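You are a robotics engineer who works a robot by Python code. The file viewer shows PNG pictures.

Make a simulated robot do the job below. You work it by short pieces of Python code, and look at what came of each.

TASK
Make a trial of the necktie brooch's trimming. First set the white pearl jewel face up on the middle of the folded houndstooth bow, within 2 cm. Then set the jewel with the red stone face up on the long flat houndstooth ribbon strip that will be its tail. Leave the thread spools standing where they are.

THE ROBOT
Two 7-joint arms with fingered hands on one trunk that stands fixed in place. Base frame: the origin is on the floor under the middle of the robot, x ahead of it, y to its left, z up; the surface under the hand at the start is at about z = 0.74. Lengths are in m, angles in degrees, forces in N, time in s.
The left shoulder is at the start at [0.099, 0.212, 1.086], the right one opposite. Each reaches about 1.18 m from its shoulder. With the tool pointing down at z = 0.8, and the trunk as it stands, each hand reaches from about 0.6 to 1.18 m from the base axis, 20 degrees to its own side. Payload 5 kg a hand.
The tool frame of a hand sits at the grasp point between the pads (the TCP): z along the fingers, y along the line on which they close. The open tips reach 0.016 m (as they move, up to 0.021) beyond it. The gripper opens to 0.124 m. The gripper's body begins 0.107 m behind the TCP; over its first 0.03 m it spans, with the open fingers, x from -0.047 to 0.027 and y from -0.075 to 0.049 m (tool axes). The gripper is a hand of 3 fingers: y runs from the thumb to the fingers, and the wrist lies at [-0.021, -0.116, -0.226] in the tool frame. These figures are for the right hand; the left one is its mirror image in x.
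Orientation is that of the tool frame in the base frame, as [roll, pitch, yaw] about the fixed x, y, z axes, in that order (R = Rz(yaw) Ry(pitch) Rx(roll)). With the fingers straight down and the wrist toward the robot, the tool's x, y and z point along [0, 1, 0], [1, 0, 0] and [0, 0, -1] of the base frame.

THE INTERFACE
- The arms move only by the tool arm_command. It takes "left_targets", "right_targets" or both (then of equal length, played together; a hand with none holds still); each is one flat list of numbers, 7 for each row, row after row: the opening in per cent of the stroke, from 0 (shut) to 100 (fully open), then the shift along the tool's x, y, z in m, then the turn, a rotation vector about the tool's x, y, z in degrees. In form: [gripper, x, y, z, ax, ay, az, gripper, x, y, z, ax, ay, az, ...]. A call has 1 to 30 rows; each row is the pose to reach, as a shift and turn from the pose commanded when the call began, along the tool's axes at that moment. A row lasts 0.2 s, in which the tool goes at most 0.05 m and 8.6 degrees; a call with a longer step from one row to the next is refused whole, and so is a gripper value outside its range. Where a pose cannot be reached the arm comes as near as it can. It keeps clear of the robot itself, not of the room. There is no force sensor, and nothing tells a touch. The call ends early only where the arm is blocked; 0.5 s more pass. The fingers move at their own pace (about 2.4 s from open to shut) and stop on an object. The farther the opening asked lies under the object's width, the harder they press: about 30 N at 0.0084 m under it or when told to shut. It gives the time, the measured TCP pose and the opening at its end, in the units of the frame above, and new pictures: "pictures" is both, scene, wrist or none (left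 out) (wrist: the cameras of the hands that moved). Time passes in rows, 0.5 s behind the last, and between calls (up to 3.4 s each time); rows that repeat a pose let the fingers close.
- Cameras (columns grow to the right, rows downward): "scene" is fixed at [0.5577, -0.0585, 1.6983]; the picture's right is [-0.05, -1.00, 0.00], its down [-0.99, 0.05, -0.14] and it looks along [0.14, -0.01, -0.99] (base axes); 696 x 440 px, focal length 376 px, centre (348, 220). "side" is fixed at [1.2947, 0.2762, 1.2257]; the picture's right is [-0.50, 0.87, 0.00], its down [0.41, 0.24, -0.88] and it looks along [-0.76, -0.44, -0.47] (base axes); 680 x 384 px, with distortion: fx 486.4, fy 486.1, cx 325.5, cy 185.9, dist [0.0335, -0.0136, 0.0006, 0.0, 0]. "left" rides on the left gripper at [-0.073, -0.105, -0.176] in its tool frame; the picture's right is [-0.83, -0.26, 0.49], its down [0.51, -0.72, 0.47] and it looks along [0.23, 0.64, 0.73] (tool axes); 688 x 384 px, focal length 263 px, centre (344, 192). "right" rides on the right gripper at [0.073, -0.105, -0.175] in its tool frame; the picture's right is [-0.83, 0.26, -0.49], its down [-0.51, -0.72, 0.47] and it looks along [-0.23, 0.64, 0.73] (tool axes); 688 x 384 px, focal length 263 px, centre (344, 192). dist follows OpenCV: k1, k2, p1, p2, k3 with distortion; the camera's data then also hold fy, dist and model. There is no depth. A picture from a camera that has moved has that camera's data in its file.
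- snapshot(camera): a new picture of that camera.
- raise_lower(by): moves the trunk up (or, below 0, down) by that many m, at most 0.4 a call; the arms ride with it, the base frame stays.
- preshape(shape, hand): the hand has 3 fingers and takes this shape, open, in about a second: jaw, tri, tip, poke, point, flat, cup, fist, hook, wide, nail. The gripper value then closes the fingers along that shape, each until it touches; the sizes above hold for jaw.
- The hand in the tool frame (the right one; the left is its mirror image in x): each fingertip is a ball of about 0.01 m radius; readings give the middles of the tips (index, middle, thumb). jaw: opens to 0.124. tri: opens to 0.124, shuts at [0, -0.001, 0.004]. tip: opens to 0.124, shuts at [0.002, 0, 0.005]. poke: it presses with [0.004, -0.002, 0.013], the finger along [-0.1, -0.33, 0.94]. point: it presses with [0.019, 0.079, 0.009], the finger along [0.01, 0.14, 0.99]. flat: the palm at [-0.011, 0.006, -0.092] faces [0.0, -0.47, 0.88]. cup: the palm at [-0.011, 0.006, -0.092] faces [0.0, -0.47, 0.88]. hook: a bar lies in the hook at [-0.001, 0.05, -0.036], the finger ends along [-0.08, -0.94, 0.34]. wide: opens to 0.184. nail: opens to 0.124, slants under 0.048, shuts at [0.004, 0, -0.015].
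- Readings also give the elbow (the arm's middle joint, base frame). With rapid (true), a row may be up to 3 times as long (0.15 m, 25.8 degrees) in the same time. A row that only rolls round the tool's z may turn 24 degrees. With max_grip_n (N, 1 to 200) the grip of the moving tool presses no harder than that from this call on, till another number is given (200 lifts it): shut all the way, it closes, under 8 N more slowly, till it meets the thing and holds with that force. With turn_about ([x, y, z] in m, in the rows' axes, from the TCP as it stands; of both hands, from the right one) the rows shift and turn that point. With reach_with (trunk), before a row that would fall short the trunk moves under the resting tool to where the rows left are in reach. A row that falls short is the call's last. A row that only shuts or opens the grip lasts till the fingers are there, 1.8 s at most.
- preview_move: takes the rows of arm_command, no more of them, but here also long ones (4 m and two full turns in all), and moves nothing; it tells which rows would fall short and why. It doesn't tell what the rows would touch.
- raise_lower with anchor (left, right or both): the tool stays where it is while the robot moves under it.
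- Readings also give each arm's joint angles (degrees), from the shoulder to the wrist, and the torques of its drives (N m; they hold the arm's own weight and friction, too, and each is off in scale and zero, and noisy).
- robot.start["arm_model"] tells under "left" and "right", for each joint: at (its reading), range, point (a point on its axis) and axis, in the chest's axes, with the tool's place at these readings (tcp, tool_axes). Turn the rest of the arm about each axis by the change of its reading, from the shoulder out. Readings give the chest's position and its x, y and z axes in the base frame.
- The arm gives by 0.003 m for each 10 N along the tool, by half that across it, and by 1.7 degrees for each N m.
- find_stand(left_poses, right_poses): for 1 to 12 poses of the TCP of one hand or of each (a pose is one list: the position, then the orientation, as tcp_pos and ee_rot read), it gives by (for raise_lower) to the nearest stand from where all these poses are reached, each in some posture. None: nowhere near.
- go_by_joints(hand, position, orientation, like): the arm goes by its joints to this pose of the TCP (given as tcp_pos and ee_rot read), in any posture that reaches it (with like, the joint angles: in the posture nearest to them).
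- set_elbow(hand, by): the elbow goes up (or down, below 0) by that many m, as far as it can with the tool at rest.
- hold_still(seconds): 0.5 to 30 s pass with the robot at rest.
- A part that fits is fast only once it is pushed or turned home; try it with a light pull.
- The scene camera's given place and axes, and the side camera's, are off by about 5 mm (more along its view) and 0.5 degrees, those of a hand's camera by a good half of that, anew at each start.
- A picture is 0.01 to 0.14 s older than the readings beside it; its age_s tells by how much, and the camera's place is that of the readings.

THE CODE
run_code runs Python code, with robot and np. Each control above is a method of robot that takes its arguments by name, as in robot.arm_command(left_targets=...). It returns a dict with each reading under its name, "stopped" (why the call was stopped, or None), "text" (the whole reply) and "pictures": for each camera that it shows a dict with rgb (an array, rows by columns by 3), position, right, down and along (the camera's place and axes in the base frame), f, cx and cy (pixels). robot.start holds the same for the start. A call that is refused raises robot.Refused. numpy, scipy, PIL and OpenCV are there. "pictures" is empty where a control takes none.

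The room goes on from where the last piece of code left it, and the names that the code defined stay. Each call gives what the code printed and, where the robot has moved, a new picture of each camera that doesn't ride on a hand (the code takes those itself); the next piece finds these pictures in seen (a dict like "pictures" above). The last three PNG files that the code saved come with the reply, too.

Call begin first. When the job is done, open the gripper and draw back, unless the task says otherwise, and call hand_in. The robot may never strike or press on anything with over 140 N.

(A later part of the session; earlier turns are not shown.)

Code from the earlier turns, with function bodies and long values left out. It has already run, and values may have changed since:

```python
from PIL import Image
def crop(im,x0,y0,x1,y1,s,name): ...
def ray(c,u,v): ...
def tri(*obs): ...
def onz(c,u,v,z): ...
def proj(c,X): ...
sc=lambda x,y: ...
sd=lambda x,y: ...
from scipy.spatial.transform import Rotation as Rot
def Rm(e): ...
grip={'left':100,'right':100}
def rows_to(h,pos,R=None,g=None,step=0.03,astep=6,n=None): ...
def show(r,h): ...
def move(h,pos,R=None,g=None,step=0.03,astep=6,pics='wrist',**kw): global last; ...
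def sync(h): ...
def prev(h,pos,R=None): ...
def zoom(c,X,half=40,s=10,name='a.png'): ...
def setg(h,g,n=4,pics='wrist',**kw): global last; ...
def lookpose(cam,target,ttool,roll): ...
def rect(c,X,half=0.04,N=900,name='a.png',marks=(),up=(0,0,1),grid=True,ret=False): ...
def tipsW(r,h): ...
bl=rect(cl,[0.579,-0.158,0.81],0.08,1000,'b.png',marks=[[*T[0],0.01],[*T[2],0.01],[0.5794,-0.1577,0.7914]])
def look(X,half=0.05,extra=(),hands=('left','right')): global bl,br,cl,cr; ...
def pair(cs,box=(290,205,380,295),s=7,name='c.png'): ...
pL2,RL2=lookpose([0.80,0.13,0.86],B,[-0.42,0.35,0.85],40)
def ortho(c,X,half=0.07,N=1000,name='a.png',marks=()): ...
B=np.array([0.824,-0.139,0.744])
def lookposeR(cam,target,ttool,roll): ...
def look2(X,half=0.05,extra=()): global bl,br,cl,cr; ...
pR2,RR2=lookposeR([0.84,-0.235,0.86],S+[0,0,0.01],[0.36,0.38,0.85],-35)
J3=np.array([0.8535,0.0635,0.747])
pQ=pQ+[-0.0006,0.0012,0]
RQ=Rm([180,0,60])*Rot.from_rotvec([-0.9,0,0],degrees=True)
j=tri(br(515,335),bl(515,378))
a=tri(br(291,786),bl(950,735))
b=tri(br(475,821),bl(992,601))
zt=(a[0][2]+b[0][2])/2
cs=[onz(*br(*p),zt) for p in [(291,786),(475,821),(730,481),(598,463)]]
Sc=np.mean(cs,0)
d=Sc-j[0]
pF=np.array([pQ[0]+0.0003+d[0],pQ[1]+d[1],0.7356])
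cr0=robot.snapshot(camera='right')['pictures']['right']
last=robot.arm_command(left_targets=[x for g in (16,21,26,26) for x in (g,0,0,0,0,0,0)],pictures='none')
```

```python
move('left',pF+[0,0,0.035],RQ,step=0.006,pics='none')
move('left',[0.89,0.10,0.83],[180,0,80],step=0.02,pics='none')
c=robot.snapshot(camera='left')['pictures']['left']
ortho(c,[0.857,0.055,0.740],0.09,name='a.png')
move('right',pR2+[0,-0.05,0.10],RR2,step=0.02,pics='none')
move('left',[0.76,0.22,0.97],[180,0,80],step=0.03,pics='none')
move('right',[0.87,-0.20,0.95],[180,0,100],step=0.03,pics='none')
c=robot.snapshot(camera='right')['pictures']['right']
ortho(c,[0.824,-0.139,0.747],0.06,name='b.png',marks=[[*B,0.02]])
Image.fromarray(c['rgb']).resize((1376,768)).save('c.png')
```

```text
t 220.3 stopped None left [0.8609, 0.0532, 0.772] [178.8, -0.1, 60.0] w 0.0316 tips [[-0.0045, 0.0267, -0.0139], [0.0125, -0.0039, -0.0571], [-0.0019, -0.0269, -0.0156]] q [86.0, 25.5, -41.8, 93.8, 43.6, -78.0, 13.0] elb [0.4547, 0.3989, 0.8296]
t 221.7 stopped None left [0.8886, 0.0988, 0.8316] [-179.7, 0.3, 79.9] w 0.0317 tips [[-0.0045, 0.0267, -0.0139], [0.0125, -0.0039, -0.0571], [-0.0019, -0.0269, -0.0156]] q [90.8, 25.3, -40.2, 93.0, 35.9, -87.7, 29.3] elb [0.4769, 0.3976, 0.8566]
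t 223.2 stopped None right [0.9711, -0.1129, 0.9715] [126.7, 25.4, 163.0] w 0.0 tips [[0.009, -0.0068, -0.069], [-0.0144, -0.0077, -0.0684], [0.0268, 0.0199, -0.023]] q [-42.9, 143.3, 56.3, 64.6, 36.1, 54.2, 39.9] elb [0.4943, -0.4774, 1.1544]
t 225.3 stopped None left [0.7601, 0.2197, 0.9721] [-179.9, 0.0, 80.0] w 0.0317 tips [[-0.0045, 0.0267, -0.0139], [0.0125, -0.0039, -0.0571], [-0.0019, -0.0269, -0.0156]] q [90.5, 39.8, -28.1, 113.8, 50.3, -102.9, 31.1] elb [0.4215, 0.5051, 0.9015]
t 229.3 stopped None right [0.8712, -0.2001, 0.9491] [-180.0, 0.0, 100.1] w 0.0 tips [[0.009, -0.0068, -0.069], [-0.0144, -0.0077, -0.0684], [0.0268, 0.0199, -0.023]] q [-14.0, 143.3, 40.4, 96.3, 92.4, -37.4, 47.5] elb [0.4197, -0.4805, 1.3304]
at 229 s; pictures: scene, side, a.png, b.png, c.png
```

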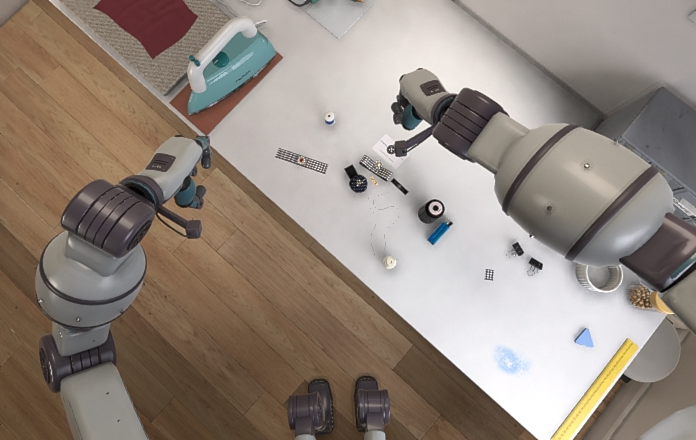

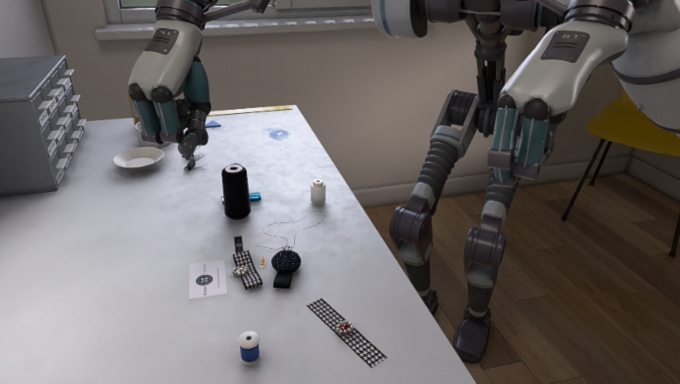

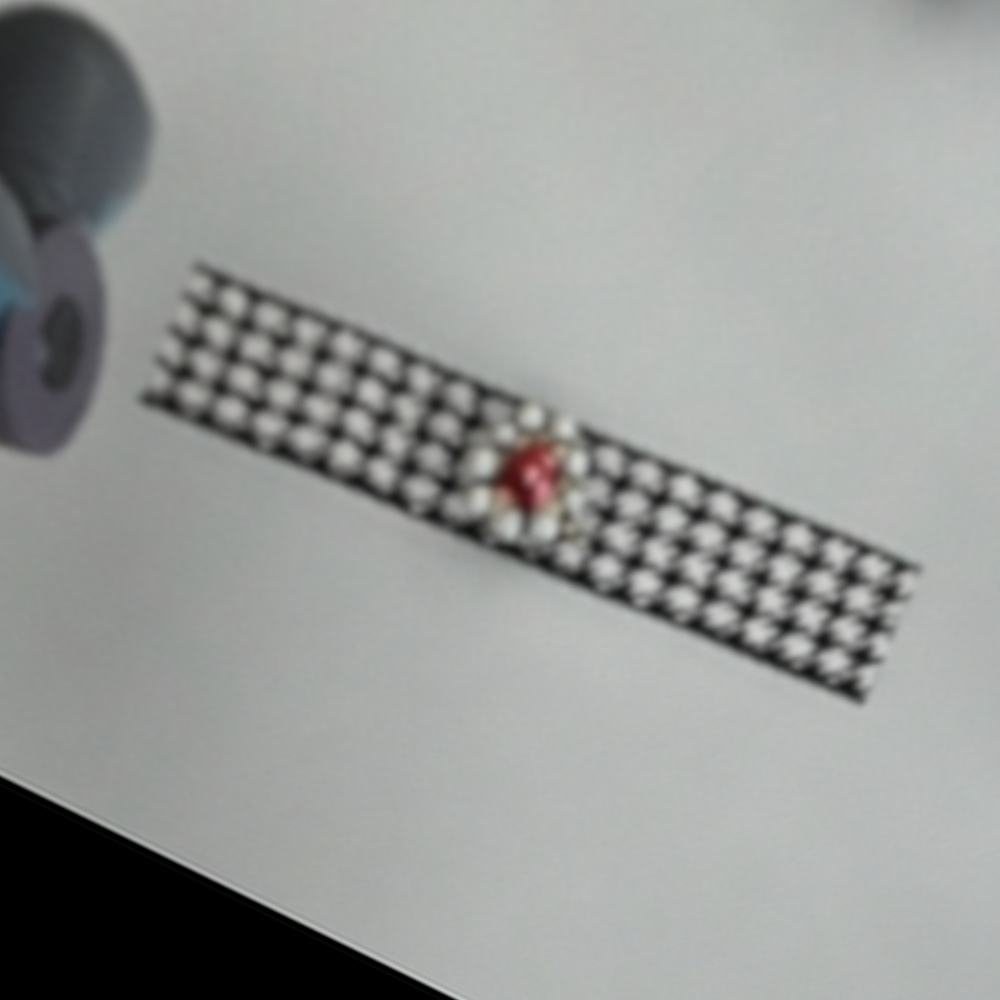

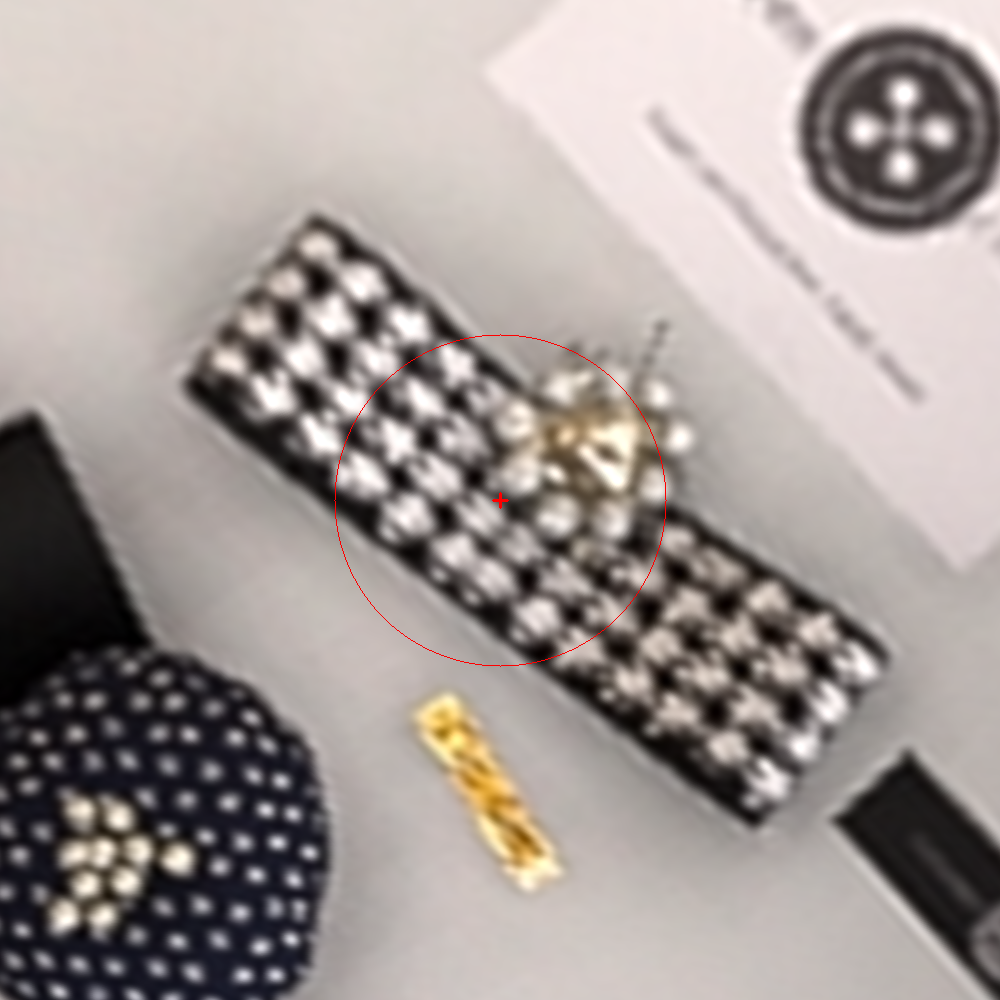

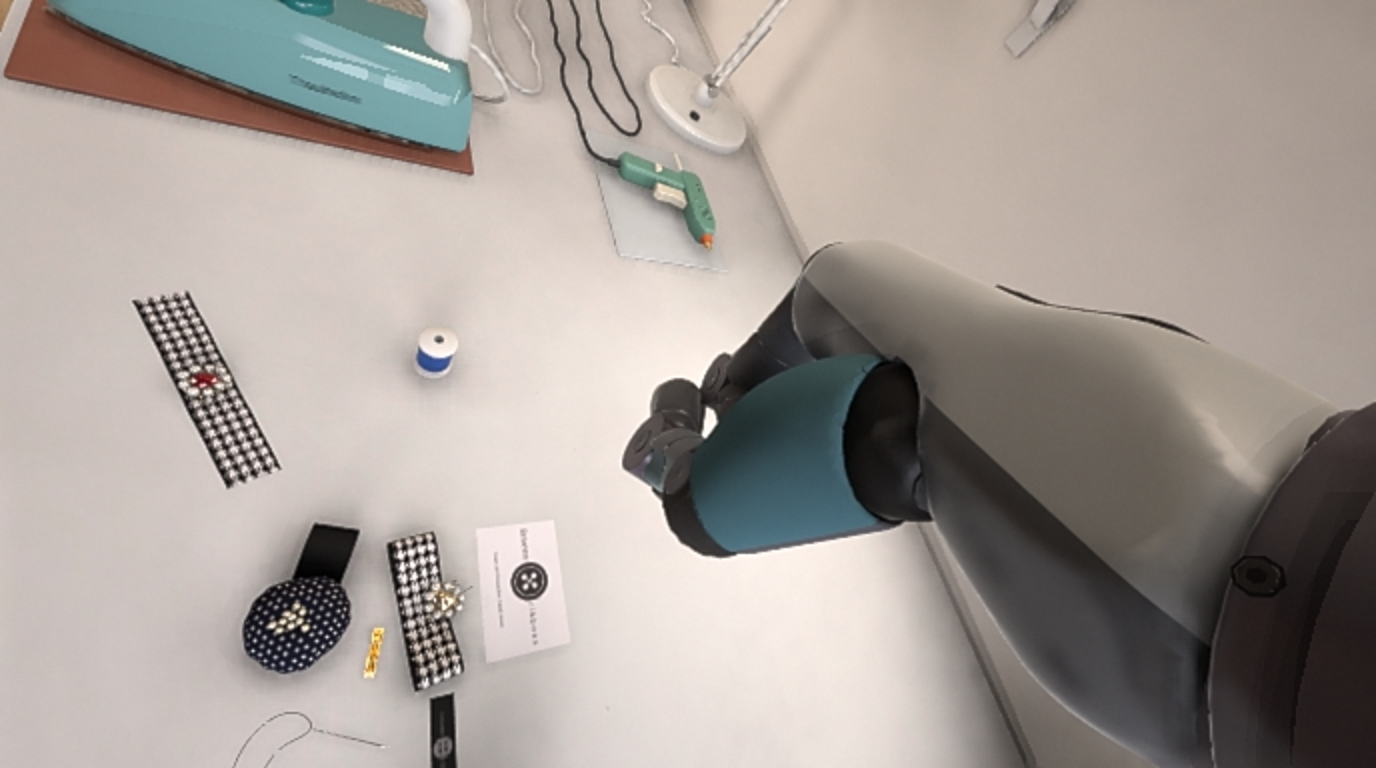

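```python
move('right',[0.86,-0.18,0.82],[180,0,90],step=0.02,pics='none')
last=robot.hold_still(seconds=1)
w0=robot.snapshot(camera='right')['pictures']['right']
ortho(w0,[0.824,-0.139,0.747],0.06,name='a.png',marks=[[*B,0.02]])
last=robot.hold_still(seconds=20)
w1=robot.snapshot(camera='right')['pictures']['right']
ortho(w1,[0.824,-0.139,0.747],0.06,name='b.png',marks=[[*B,0.02]])
u,v=proj(w0,[0.83,-0.143,0.75]);u=int(u);v=int(v)
pair([w0,w1],(u-25,v-25,u+25,v+25),14)
```

```text
t 231.2 stopped None right [0.8596, -0.1792, 0.8197] [-179.9, -0.1, 89.8] w 0.0 tips [[0.009, -0.0068, -0.069], [-0.0144, -0.0077, -0.0684], [0.0268, 0.0199, -0.023]] q [-34.5, 139.2, 55.9, 99.4, 64.0, -49.5, 72.7] elb [0.4617, -0.4994, 1.2041]
at 252 s; pictures: scene, side, a.png, b.png, c.png
```

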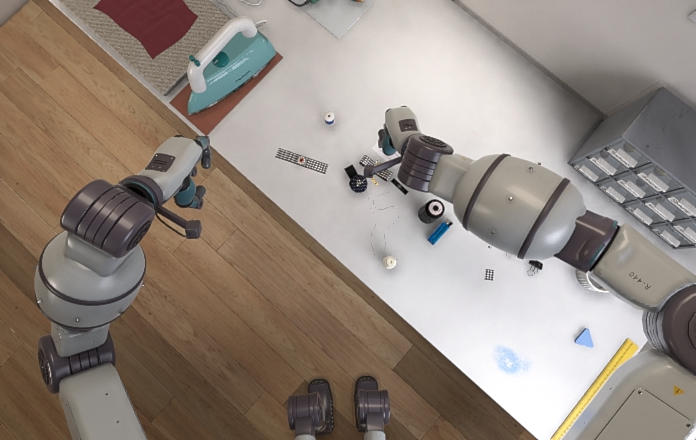

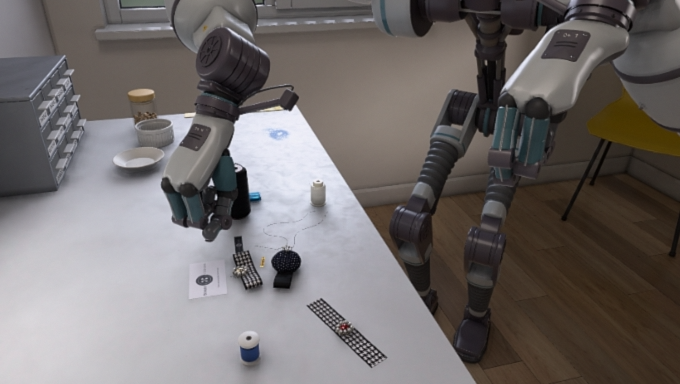

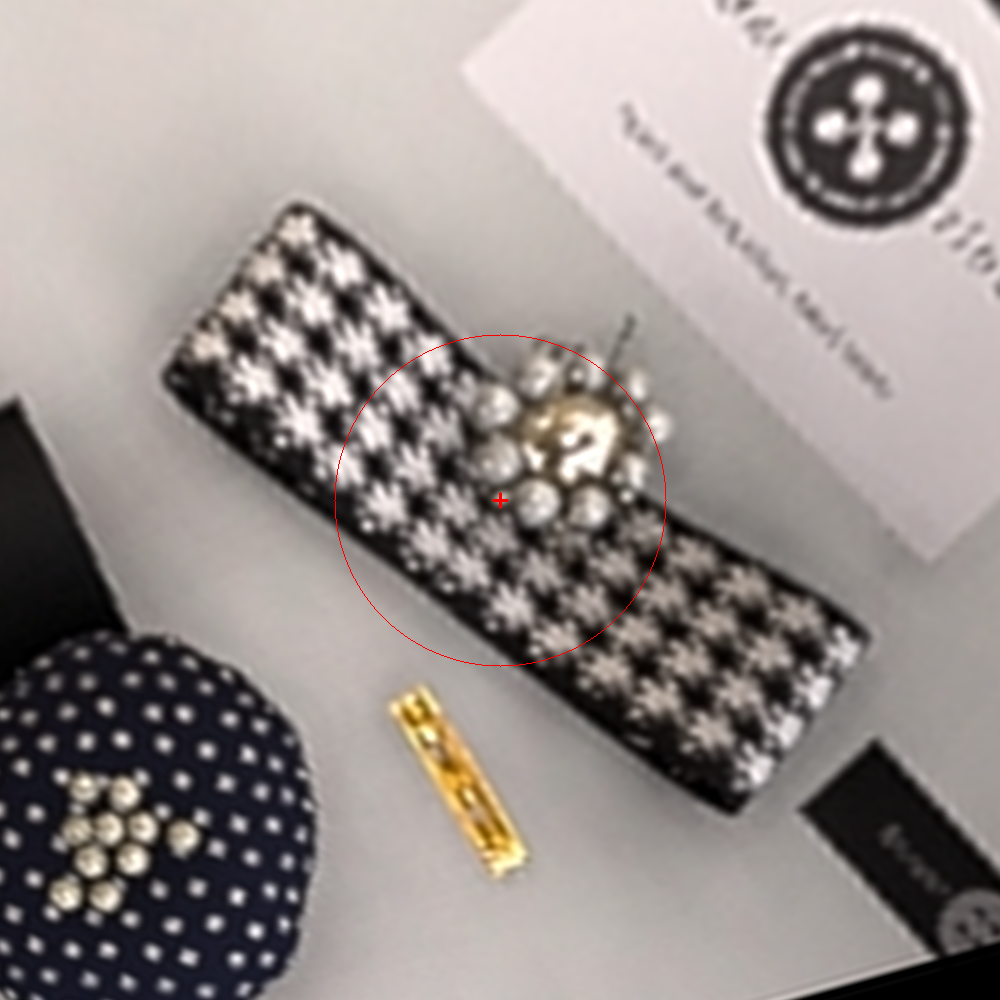

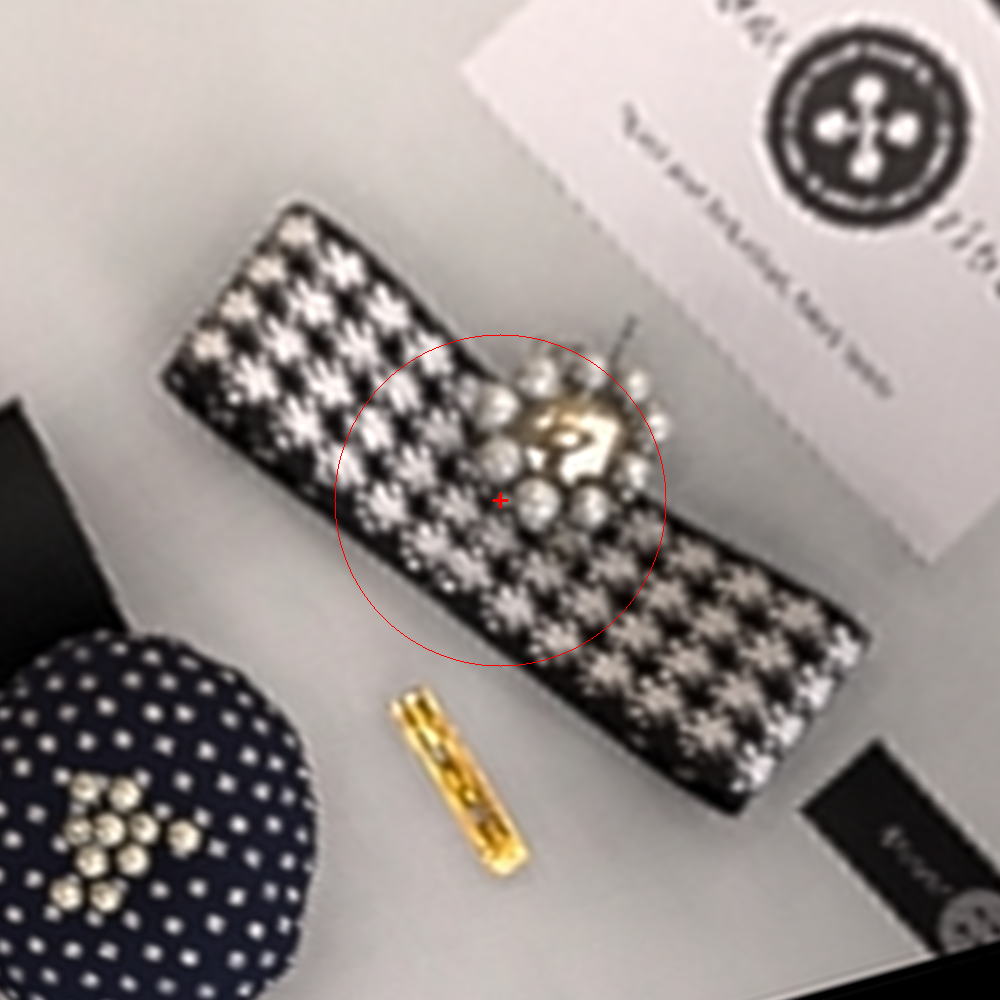

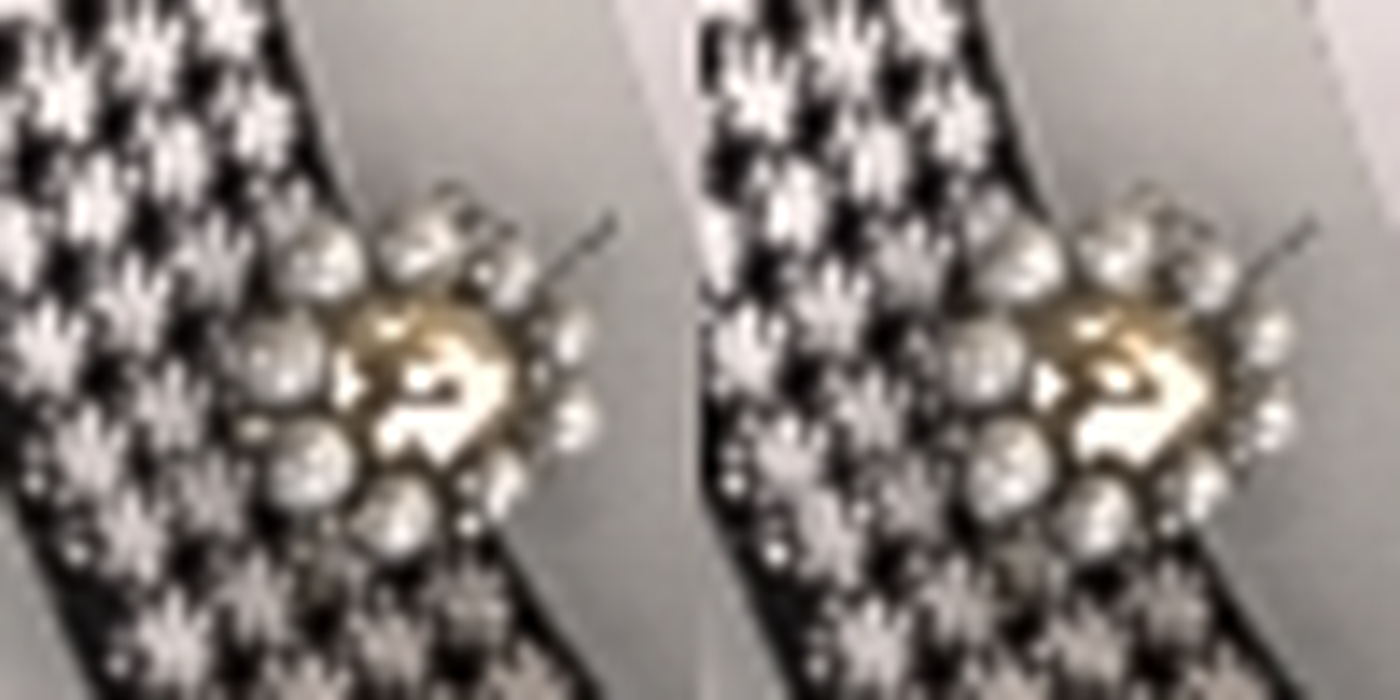

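```python
move('right',[0.80,-0.27,0.96],[180,0,90],step=0.025,pics='none')
last=robot.preshape(shape='fist',hand='left');grip['left']=100
move('left',pL2+[0,0.03,0.07],RL2,pics='none')
move('left',pL2,RL2,step=0.015,pics='none')
last=robot.hold_still(seconds=0.5)
c=robot.snapshot(camera='left')['pictures']['left']
bs=rect(c,B+[0,0,0.005],0.06,1000,'a.png',marks=[B])
rect(c,B+[0.006,-0.004,0.005],0.025,1000,'b.png')
rect(seen['side'],B+[0.006,-0.004,0.005],0.05,800,'c.png')
```

```text
t 254.2 stopped None right [0.8004, -0.2704, 0.9595] [180.0, -0.1, 89.9] w 0.0 tips [[0.009, -0.0068, -0.069], [-0.0144, -0.0077, -0.0684], [0.0268, 0.0199, -0.023]] q [-18.6, 125.8, 54.9, 108.2, 76.1, -56.1, 58.8] elb [0.3556, -0.5828, 1.2531]
t 259.5 stopped None left [0.9414, -0.0044, 0.9494] [126.1, -28.5, 21.1] w 0.0 tips [[-0.0076, -0.0064, -0.0689], [0.0137, -0.009, -0.0699], [-0.0271, 0.0207, -0.0233]] q [84.3, 18.1, -22.8, 77.9, 102.4, -54.6, -84.6] elb [0.4622, 0.3486, 0.8126]
t 261.0 stopped None left [0.9422, -0.0322, 0.879] [126.0, -28.4, 21.3] w 0.0 tips [[-0.0076, -0.0064, -0.0689], [0.0137, -0.009, -0.0699], [-0.0271, 0.0207, -0.0233]] q [80.4, 15.1, -23.5, 75.2, 102.5, -52.9, -91.2] elb [0.4505, 0.3238, 0.7861]
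at 261 s; pictures: scene, side, a.png, b.png, c.png
```

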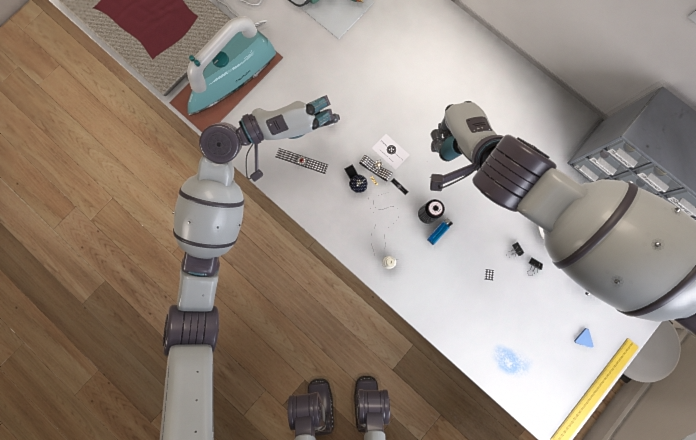

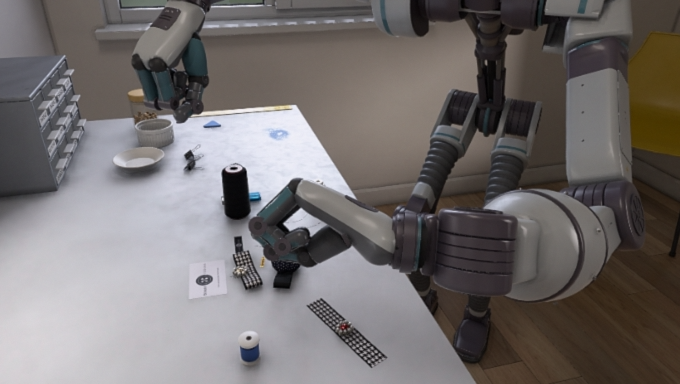

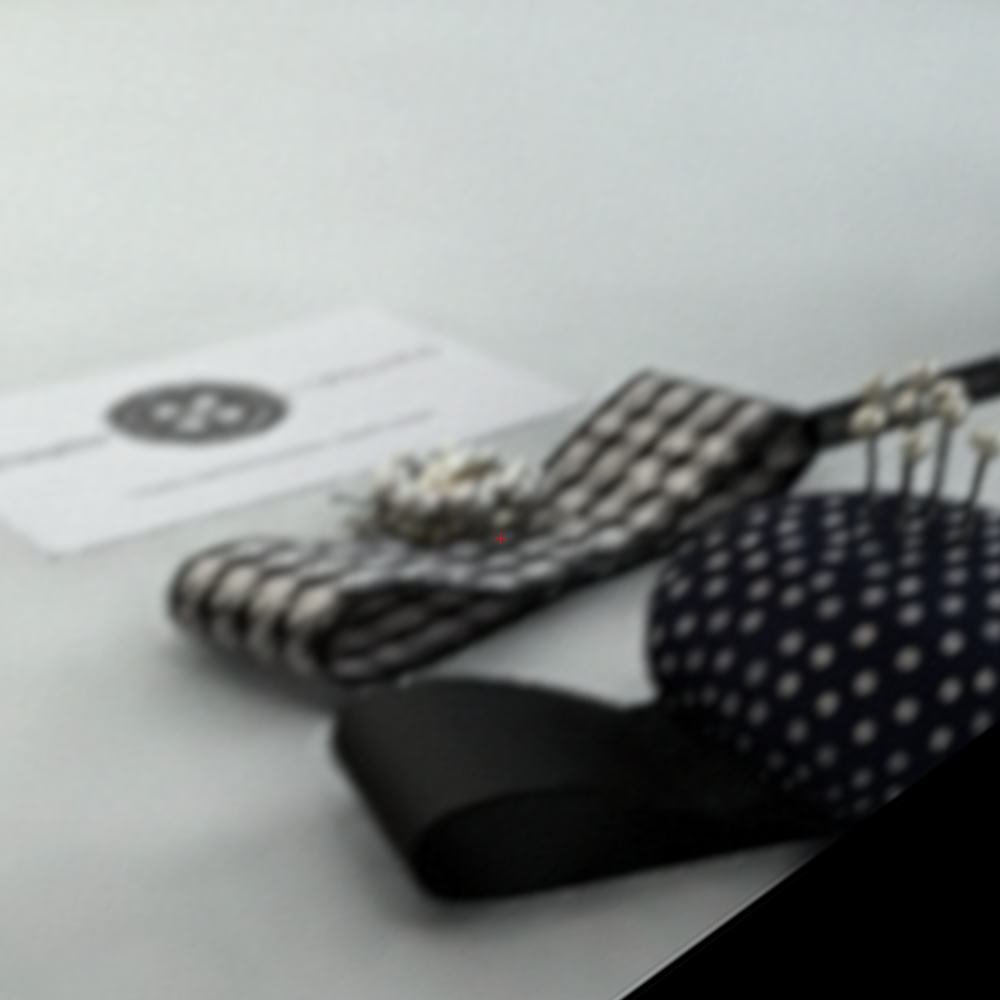

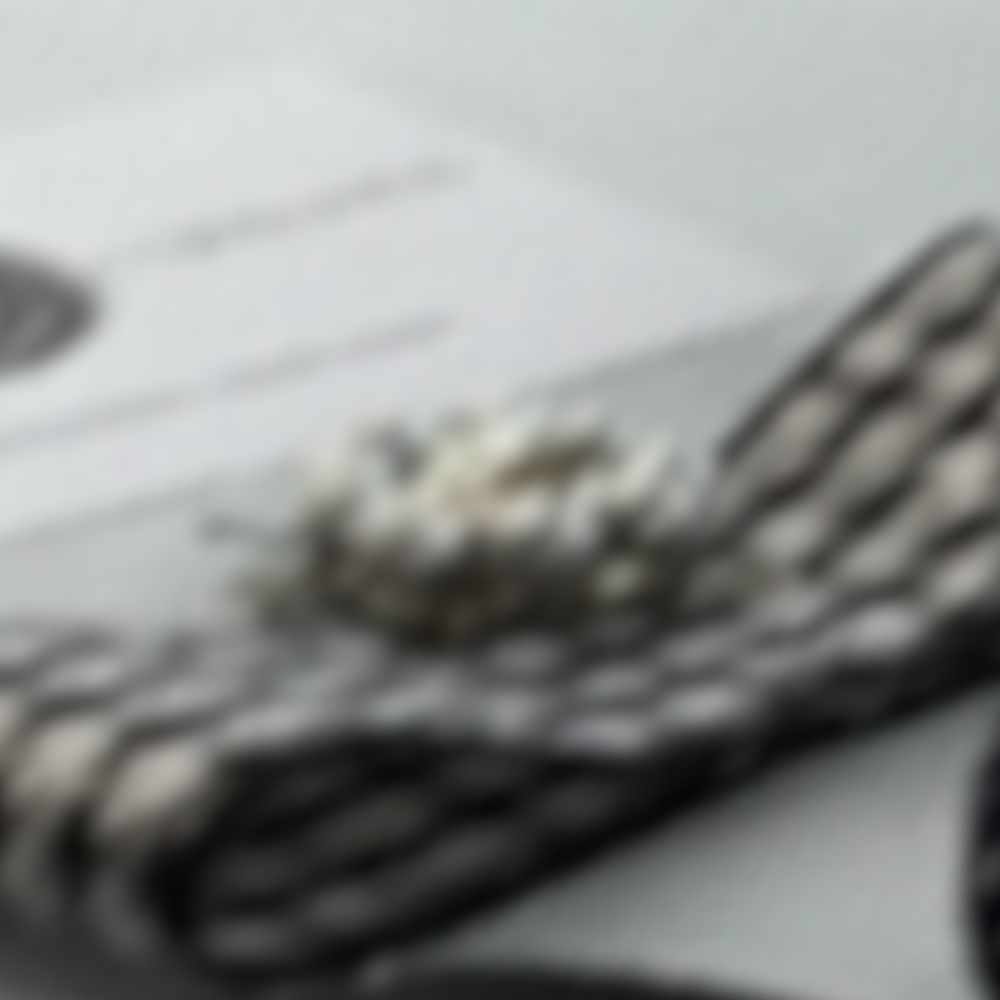

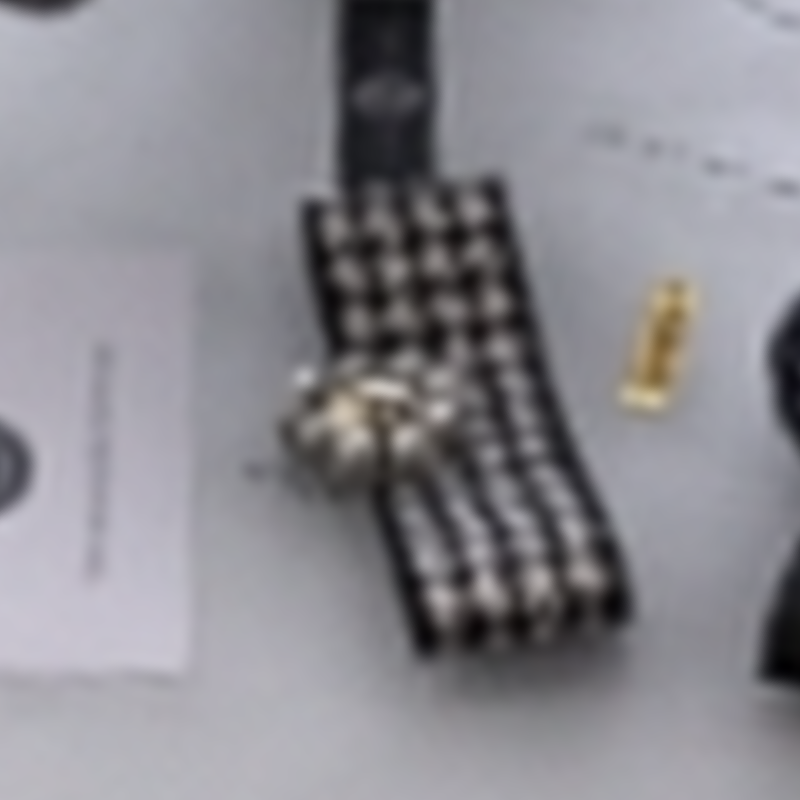

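```python
move('left',pL2+[0,0.04,0.08],RL2,pics='none')
move('left',[0.76,0.22,0.97],[180,0,80],step=0.03,pics='none')
move('right',[0.86,-0.18,0.82],[180,0,90],step=0.02,pics='none')
for i in range(3):last=robot.hold_still(seconds=20)
w2=robot.snapshot(camera='right')['pictures']['right']
ortho(w2,[0.824,-0.139,0.747],0.06,name='a.png',marks=[[*B,0.02]])
JP=np.array([0.830,-0.146,0.75])
k1=rect(w2,JP,0.025,900,'b.png')
move('right',[0.80,-0.175,0.82],[180,0,90],step=0.02,pics='none');last=robot.hold_still(seconds=1)
w3=robot.snapshot(camera='right')['pictures']['right'];k2=rect(w3,JP,0.025,900,'c.png')
```

```text
t 262.5 stopped None left [0.9442, 0.0073, 0.9586] [126.1, -28.4, 21.2] w 0.0 tips [[-0.0076, -0.0064, -0.0689], [0.0137, -0.009, -0.0699], [-0.0271, 0.0207, -0.0233]] q [85.1, 19.2, -23.0, 77.9, 103.0, -54.9, -83.9] elb [0.4658, 0.3567, 0.8211]
t 266.0 stopped None left [0.7597, 0.2204, 0.9716] [179.8, 0.2, 80.3] w 0.0 tips [[-0.0076, -0.0064, -0.0689], [0.0137, -0.009, -0.0699], [-0.0271, 0.0207, -0.0233]] q [92.0, 42.1, -30.7, 114.0, 52.3, -100.6, 33.2] elb [0.4181, 0.5167, 0.9143]
t 268.3 stopped None right [0.8611, -0.1798, 0.8194] [-179.8, 0.0, 89.8] w 0.0 tips [[0.009, -0.0068, -0.069], [-0.0144, -0.0077, -0.0684], [0.0268, 0.0199, -0.023]] q [-33.5, 139.6, 54.7, 99.6, 64.4, -49.0, 73.1] elb [0.4648, -0.5025, 1.2103]
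t 329.6 stopped None right [0.8007, -0.1747, 0.8191] [180.0, -0.1, 89.8] w 0.0 tips [[0.0093, -0.0058, -0.0691], [-0.0144, -0.0077, -0.0684], [0.0268, 0.0199, -0.023]] q [-31.4, 135.8, 53.9, 109.7, 59.2, -52.6, 79.8] elb [0.438, -0.5259, 1.2164]
at 331 s; pictures: scene, side, a.png, b.png, c.png
```

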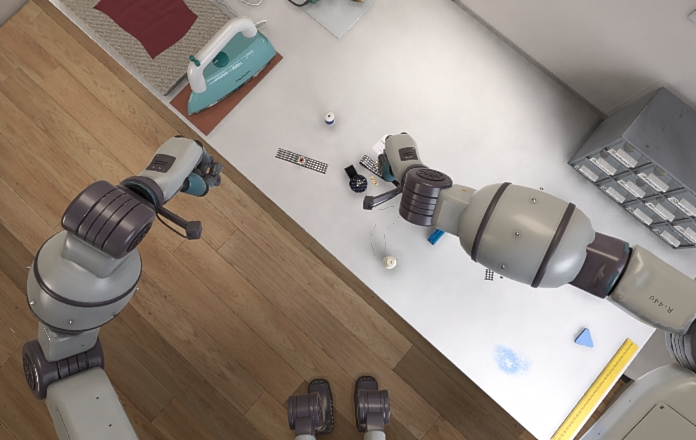

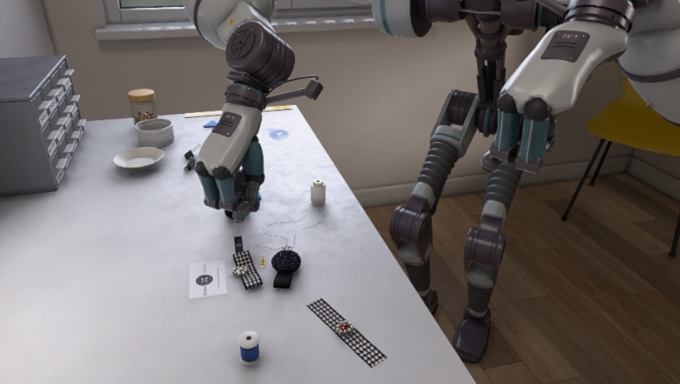

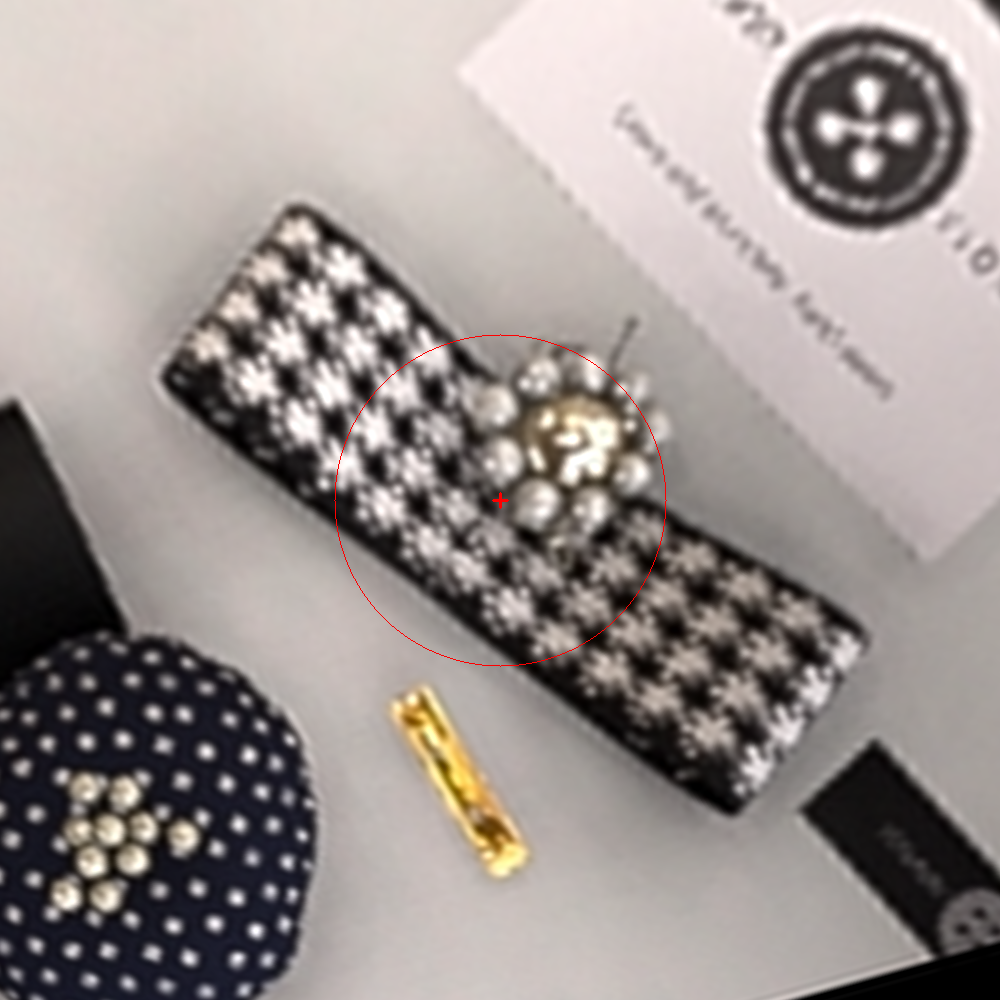

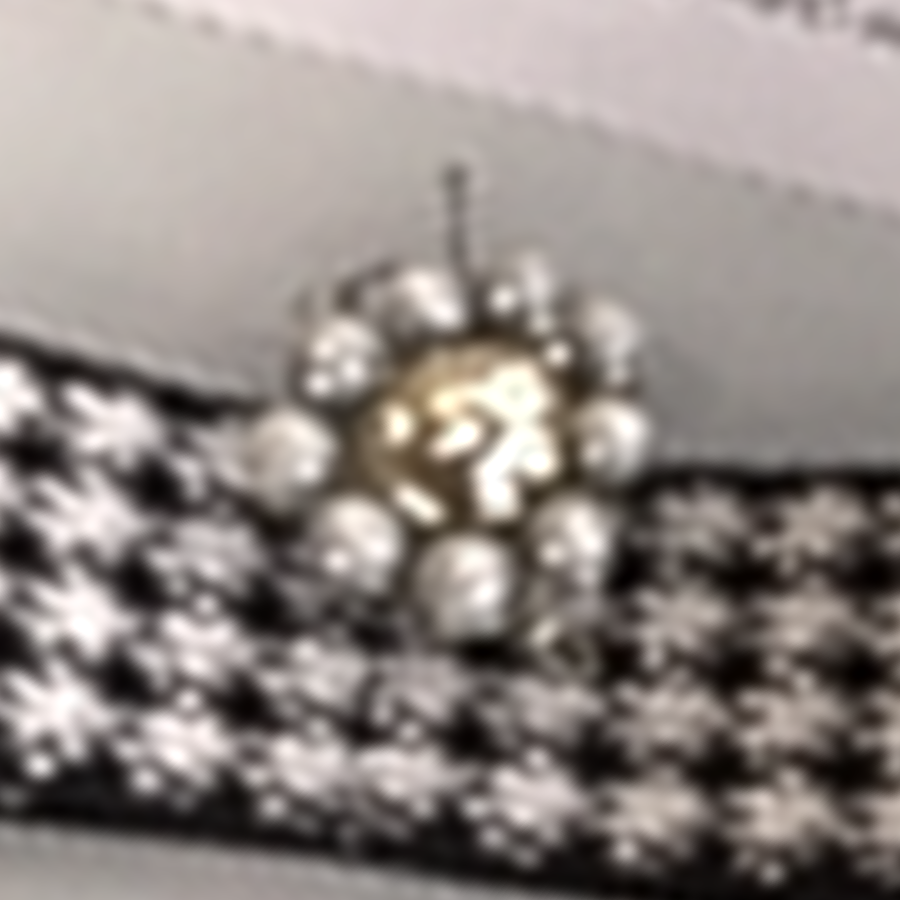

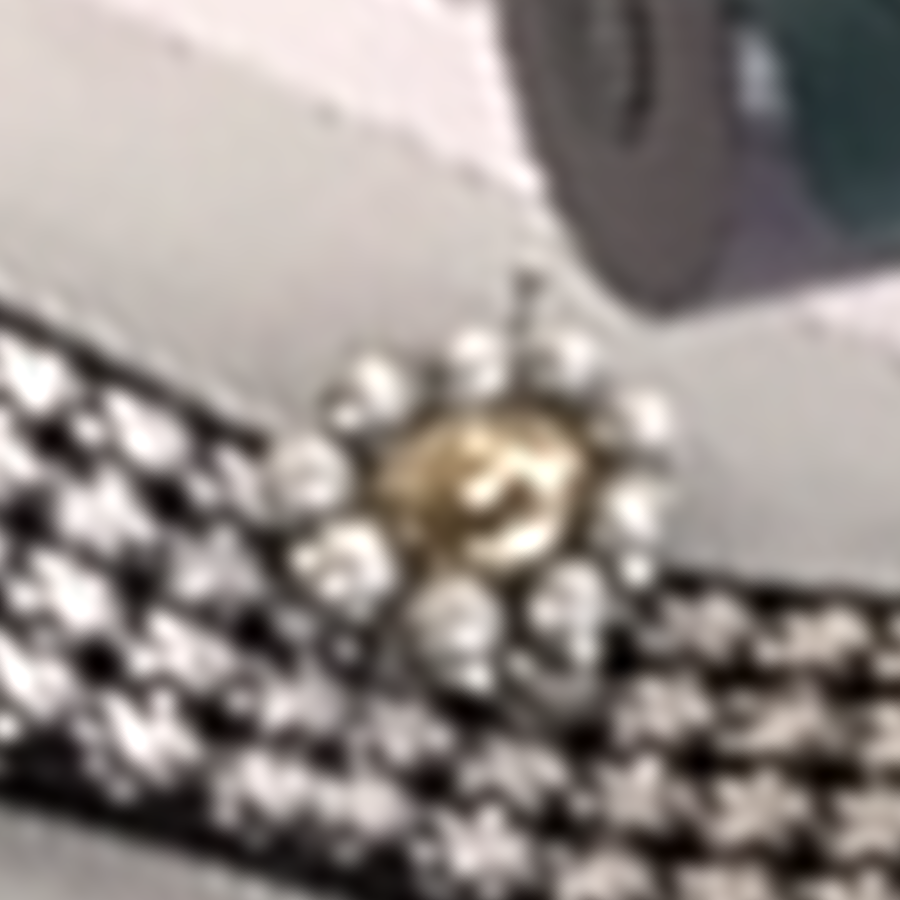

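```python
pp=[((290,455),(308,475)),((358,543),(350,563)),((463,583),(455,622)),((573,540),(567,600)),((613,437),(632,515)),((602,335),(642,420)),((523,287),(563,362)),((422,298),(473,362)),((340,358),(372,393))]
Xp=np.array([tri(k1(*a),k2(*b))[0] for a,b in pp]);print(Xp)
m=Xp.mean(0);n=np.linalg.svd(Xp-m)[2][2];print('centre',m,'tilt',np.degrees(np.arccos(abs(n[2]))),n)
for a,b in [((320,680),(297,705)),((535,712),(510,773)),((310,775),(265,795)),((525,812),(475,853)),((705,525),(702,625)),((108,422),(140,432))]:print('bow pt',tri(k1(*a),k2(*b)))
cor=np.array([[0.824+(500-y)*0.00012,-0.139+(500-x)*0.00012] for x,y in [(297,200),(160,378),(735,815),(872,635)]]);print('bow centre',cor.mean(0),'dist',np.linalg.norm(cor.mean(0)-m[:2]))
```

```text
[[ 0.8381 -0.1399  0.7372]
 [ 0.8311 -0.1404  0.7385]
 [ 0.8265 -0.145   0.7365]
 [ 0.8255 -0.1516  0.737 ]
 [ 0.8302 -0.1572  0.736 ]
 [ 0.836  -0.1598  0.736 ]
 [ 0.8405 -0.1567  0.7374]
 [ 0.8437 -0.1519  0.7348]
 [ 0.8416 -0.1451  0.7382]]
centre [ 0.8348     -0.14973333  0.73684444] tilt 5.086541660964525 [ 0.01099281 -0.0879762   0.99606192]
bow pt (array([ 0.8267, -0.1355,  0.7316]), [0.0001, 0.0001])
bow pt (array([ 0.8191, -0.1458,  0.7306]), [0.0002, 0.0002])
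bow pt (array([ 0.8222, -0.1322,  0.7308]), [0.0001, 0.0001])
bow pt (array([ 0.8134, -0.1418,  0.7339]), [0.0001, 0.0001])
bow pt (array([ 0.8237, -0.1596,  0.7326]), [0.0002, 0.0002])
bow pt (array([ 0.8467, -0.132 ,  0.7326]), [0.0001, 0.0001])
bow centre [ 0.82316 -0.14092] dist 0.014600152206208203
at 331 s; pictures: none, as the robot has not moved
```

```python
move('right',[0.81,-0.17,0.85],[180,0,85],step=0.02,pics='none')
last=robot.preshape(shape='nail',hand='right')
for g in (33,26,22):setg('right',g,3,pics='none')
move('left',pL2+[0,0.03,0.07],RL2,pics='none')
move('left',pL2,RL2,step=0.015,pics='none')
RB=Rm([180,0,80])*Rot.from_rotvec([2.0,0,0],degrees=True)
JP=np.array([0.8325,-0.1475,0.750])
off=RB.apply([0.0037,-0.002,-0.015]);print(off)
pB=np.array([JP[0]-off[0],JP[1]-off[1],0.765])
move('right',pB+[0,0,0.03],RB,step=0.015,pics='none')
move('right',pB,RB,step=0.006,pics='none')
last=robot.hold_still(seconds=0.5)
look(JP+[-0.01,0.005,0.01],0.06,extra=[JP])
```

```text
t 331.4 stopped None right [0.8107, -0.1702, 0.8507] [180.0, -0.3, 85.1] w 0.0 tips [[0.0093, -0.0058, -0.0691], [-0.0144, -0.0077, -0.0684], [0.0268, 0.0199, -0.023]] q [-29.3, 137.5, 54.9, 108.5, 62.7, -56.2, 82.2] elb [0.4458, -0.5112, 1.2315]
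t 334.6 stopped None right [0.8105, -0.17, 0.8508] [179.9, -0.2, 85.1] w 0.0409 tips [[0.0045, 0.0301, -0.015], [-0.0128, -0.0039, -0.057], [0.0031, -0.0318, -0.0158]] q [-29.3, 137.5, 54.9, 108.5, 62.6, -56.3, 82.2] elb [0.4458, -0.5112, 1.2315]
t 336.1 stopped None right [0.8105, -0.17, 0.8508] [179.9, -0.2, 85.1] w 0.0317 tips [[0.0037, 0.0259, -0.0144], [-0.0128, -0.0039, -0.057], [0.0031, -0.0265, -0.0156]] q [-29.3, 137.5, 54.9, 108.5, 62.6, -56.3, 82.2] elb [0.4458, -0.5112, 1.2315]
t 337.1 stopped None right [0.8105, -0.17, 0.8508] [179.9, -0.2, 85.1] w 0.0273 tips [[0.0037, 0.0233, -0.0146], [-0.0128, -0.0039, -0.057], [0.0031, -0.0235, -0.0166]] q [-29.3, 137.5, 54.9, 108.5, 62.6, -56.2, 82.2] elb [0.4458, -0.5112, 1.2315]
t 340.7 stopped None left [0.9428, -0.0049, 0.9491] [125.8, -28.7, 21.3] w 0.0 tips [[-0.0076, -0.0064, -0.0689], [0.0137, -0.009, -0.0699], [-0.0274, 0.0203, -0.0228]] q [85.0, 19.4, -25.0, 77.9, 104.5, -53.1, -85.1] elb [0.463, 0.3566, 0.8199]
t 342.4 stopped None left [0.9423, -0.0332, 0.8781] [126.0, -28.6, 21.3] w 0.0 tips [[-0.0076, -0.0064, -0.0689], [0.0137, -0.009, -0.0699], [-0.0274, 0.0203, -0.0228]] q [80.6, 16.3, -25.5, 74.9, 104.8, -51.6, -92.2] elb [0.449, 0.3324, 0.7936]
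[-0.00081038  0.00389997  0.01506066]
t 344.0 stopped None right [0.835, -0.1504, 0.7947] [-177.9, -0.1, 80.0] w 0.0277 tips [[0.0046, 0.024, -0.0151], [-0.0128, -0.0039, -0.057], [0.0031, -0.0235, -0.0166]] q [-38.3, 141.8, 58.9, 102.1, 60.5, -59.3, 86.4] elb [0.4812, -0.4836, 1.1913]
t 345.7 stopped None right [0.8334, -0.151, 0.7639] [-178.0, -0.1, 80.0] w 0.0277 tips [[0.0046, 0.024, -0.0151], [-0.0128, -0.0039, -0.057], [0.0031, -0.0235, -0.0166]] q [-41.6, 142.1, 58.9, 101.2, 57.3, -58.3, 88.1] elb [0.4884, -0.4806, 1.1726]
tips [ 0.8583 -0.1507  0.7783] [ 0.8114 -0.1439  0.7814] mid [ 0.8349 -0.1473  0.7798]
at 346 s; pictures: scene, side, a.png, b.png
```

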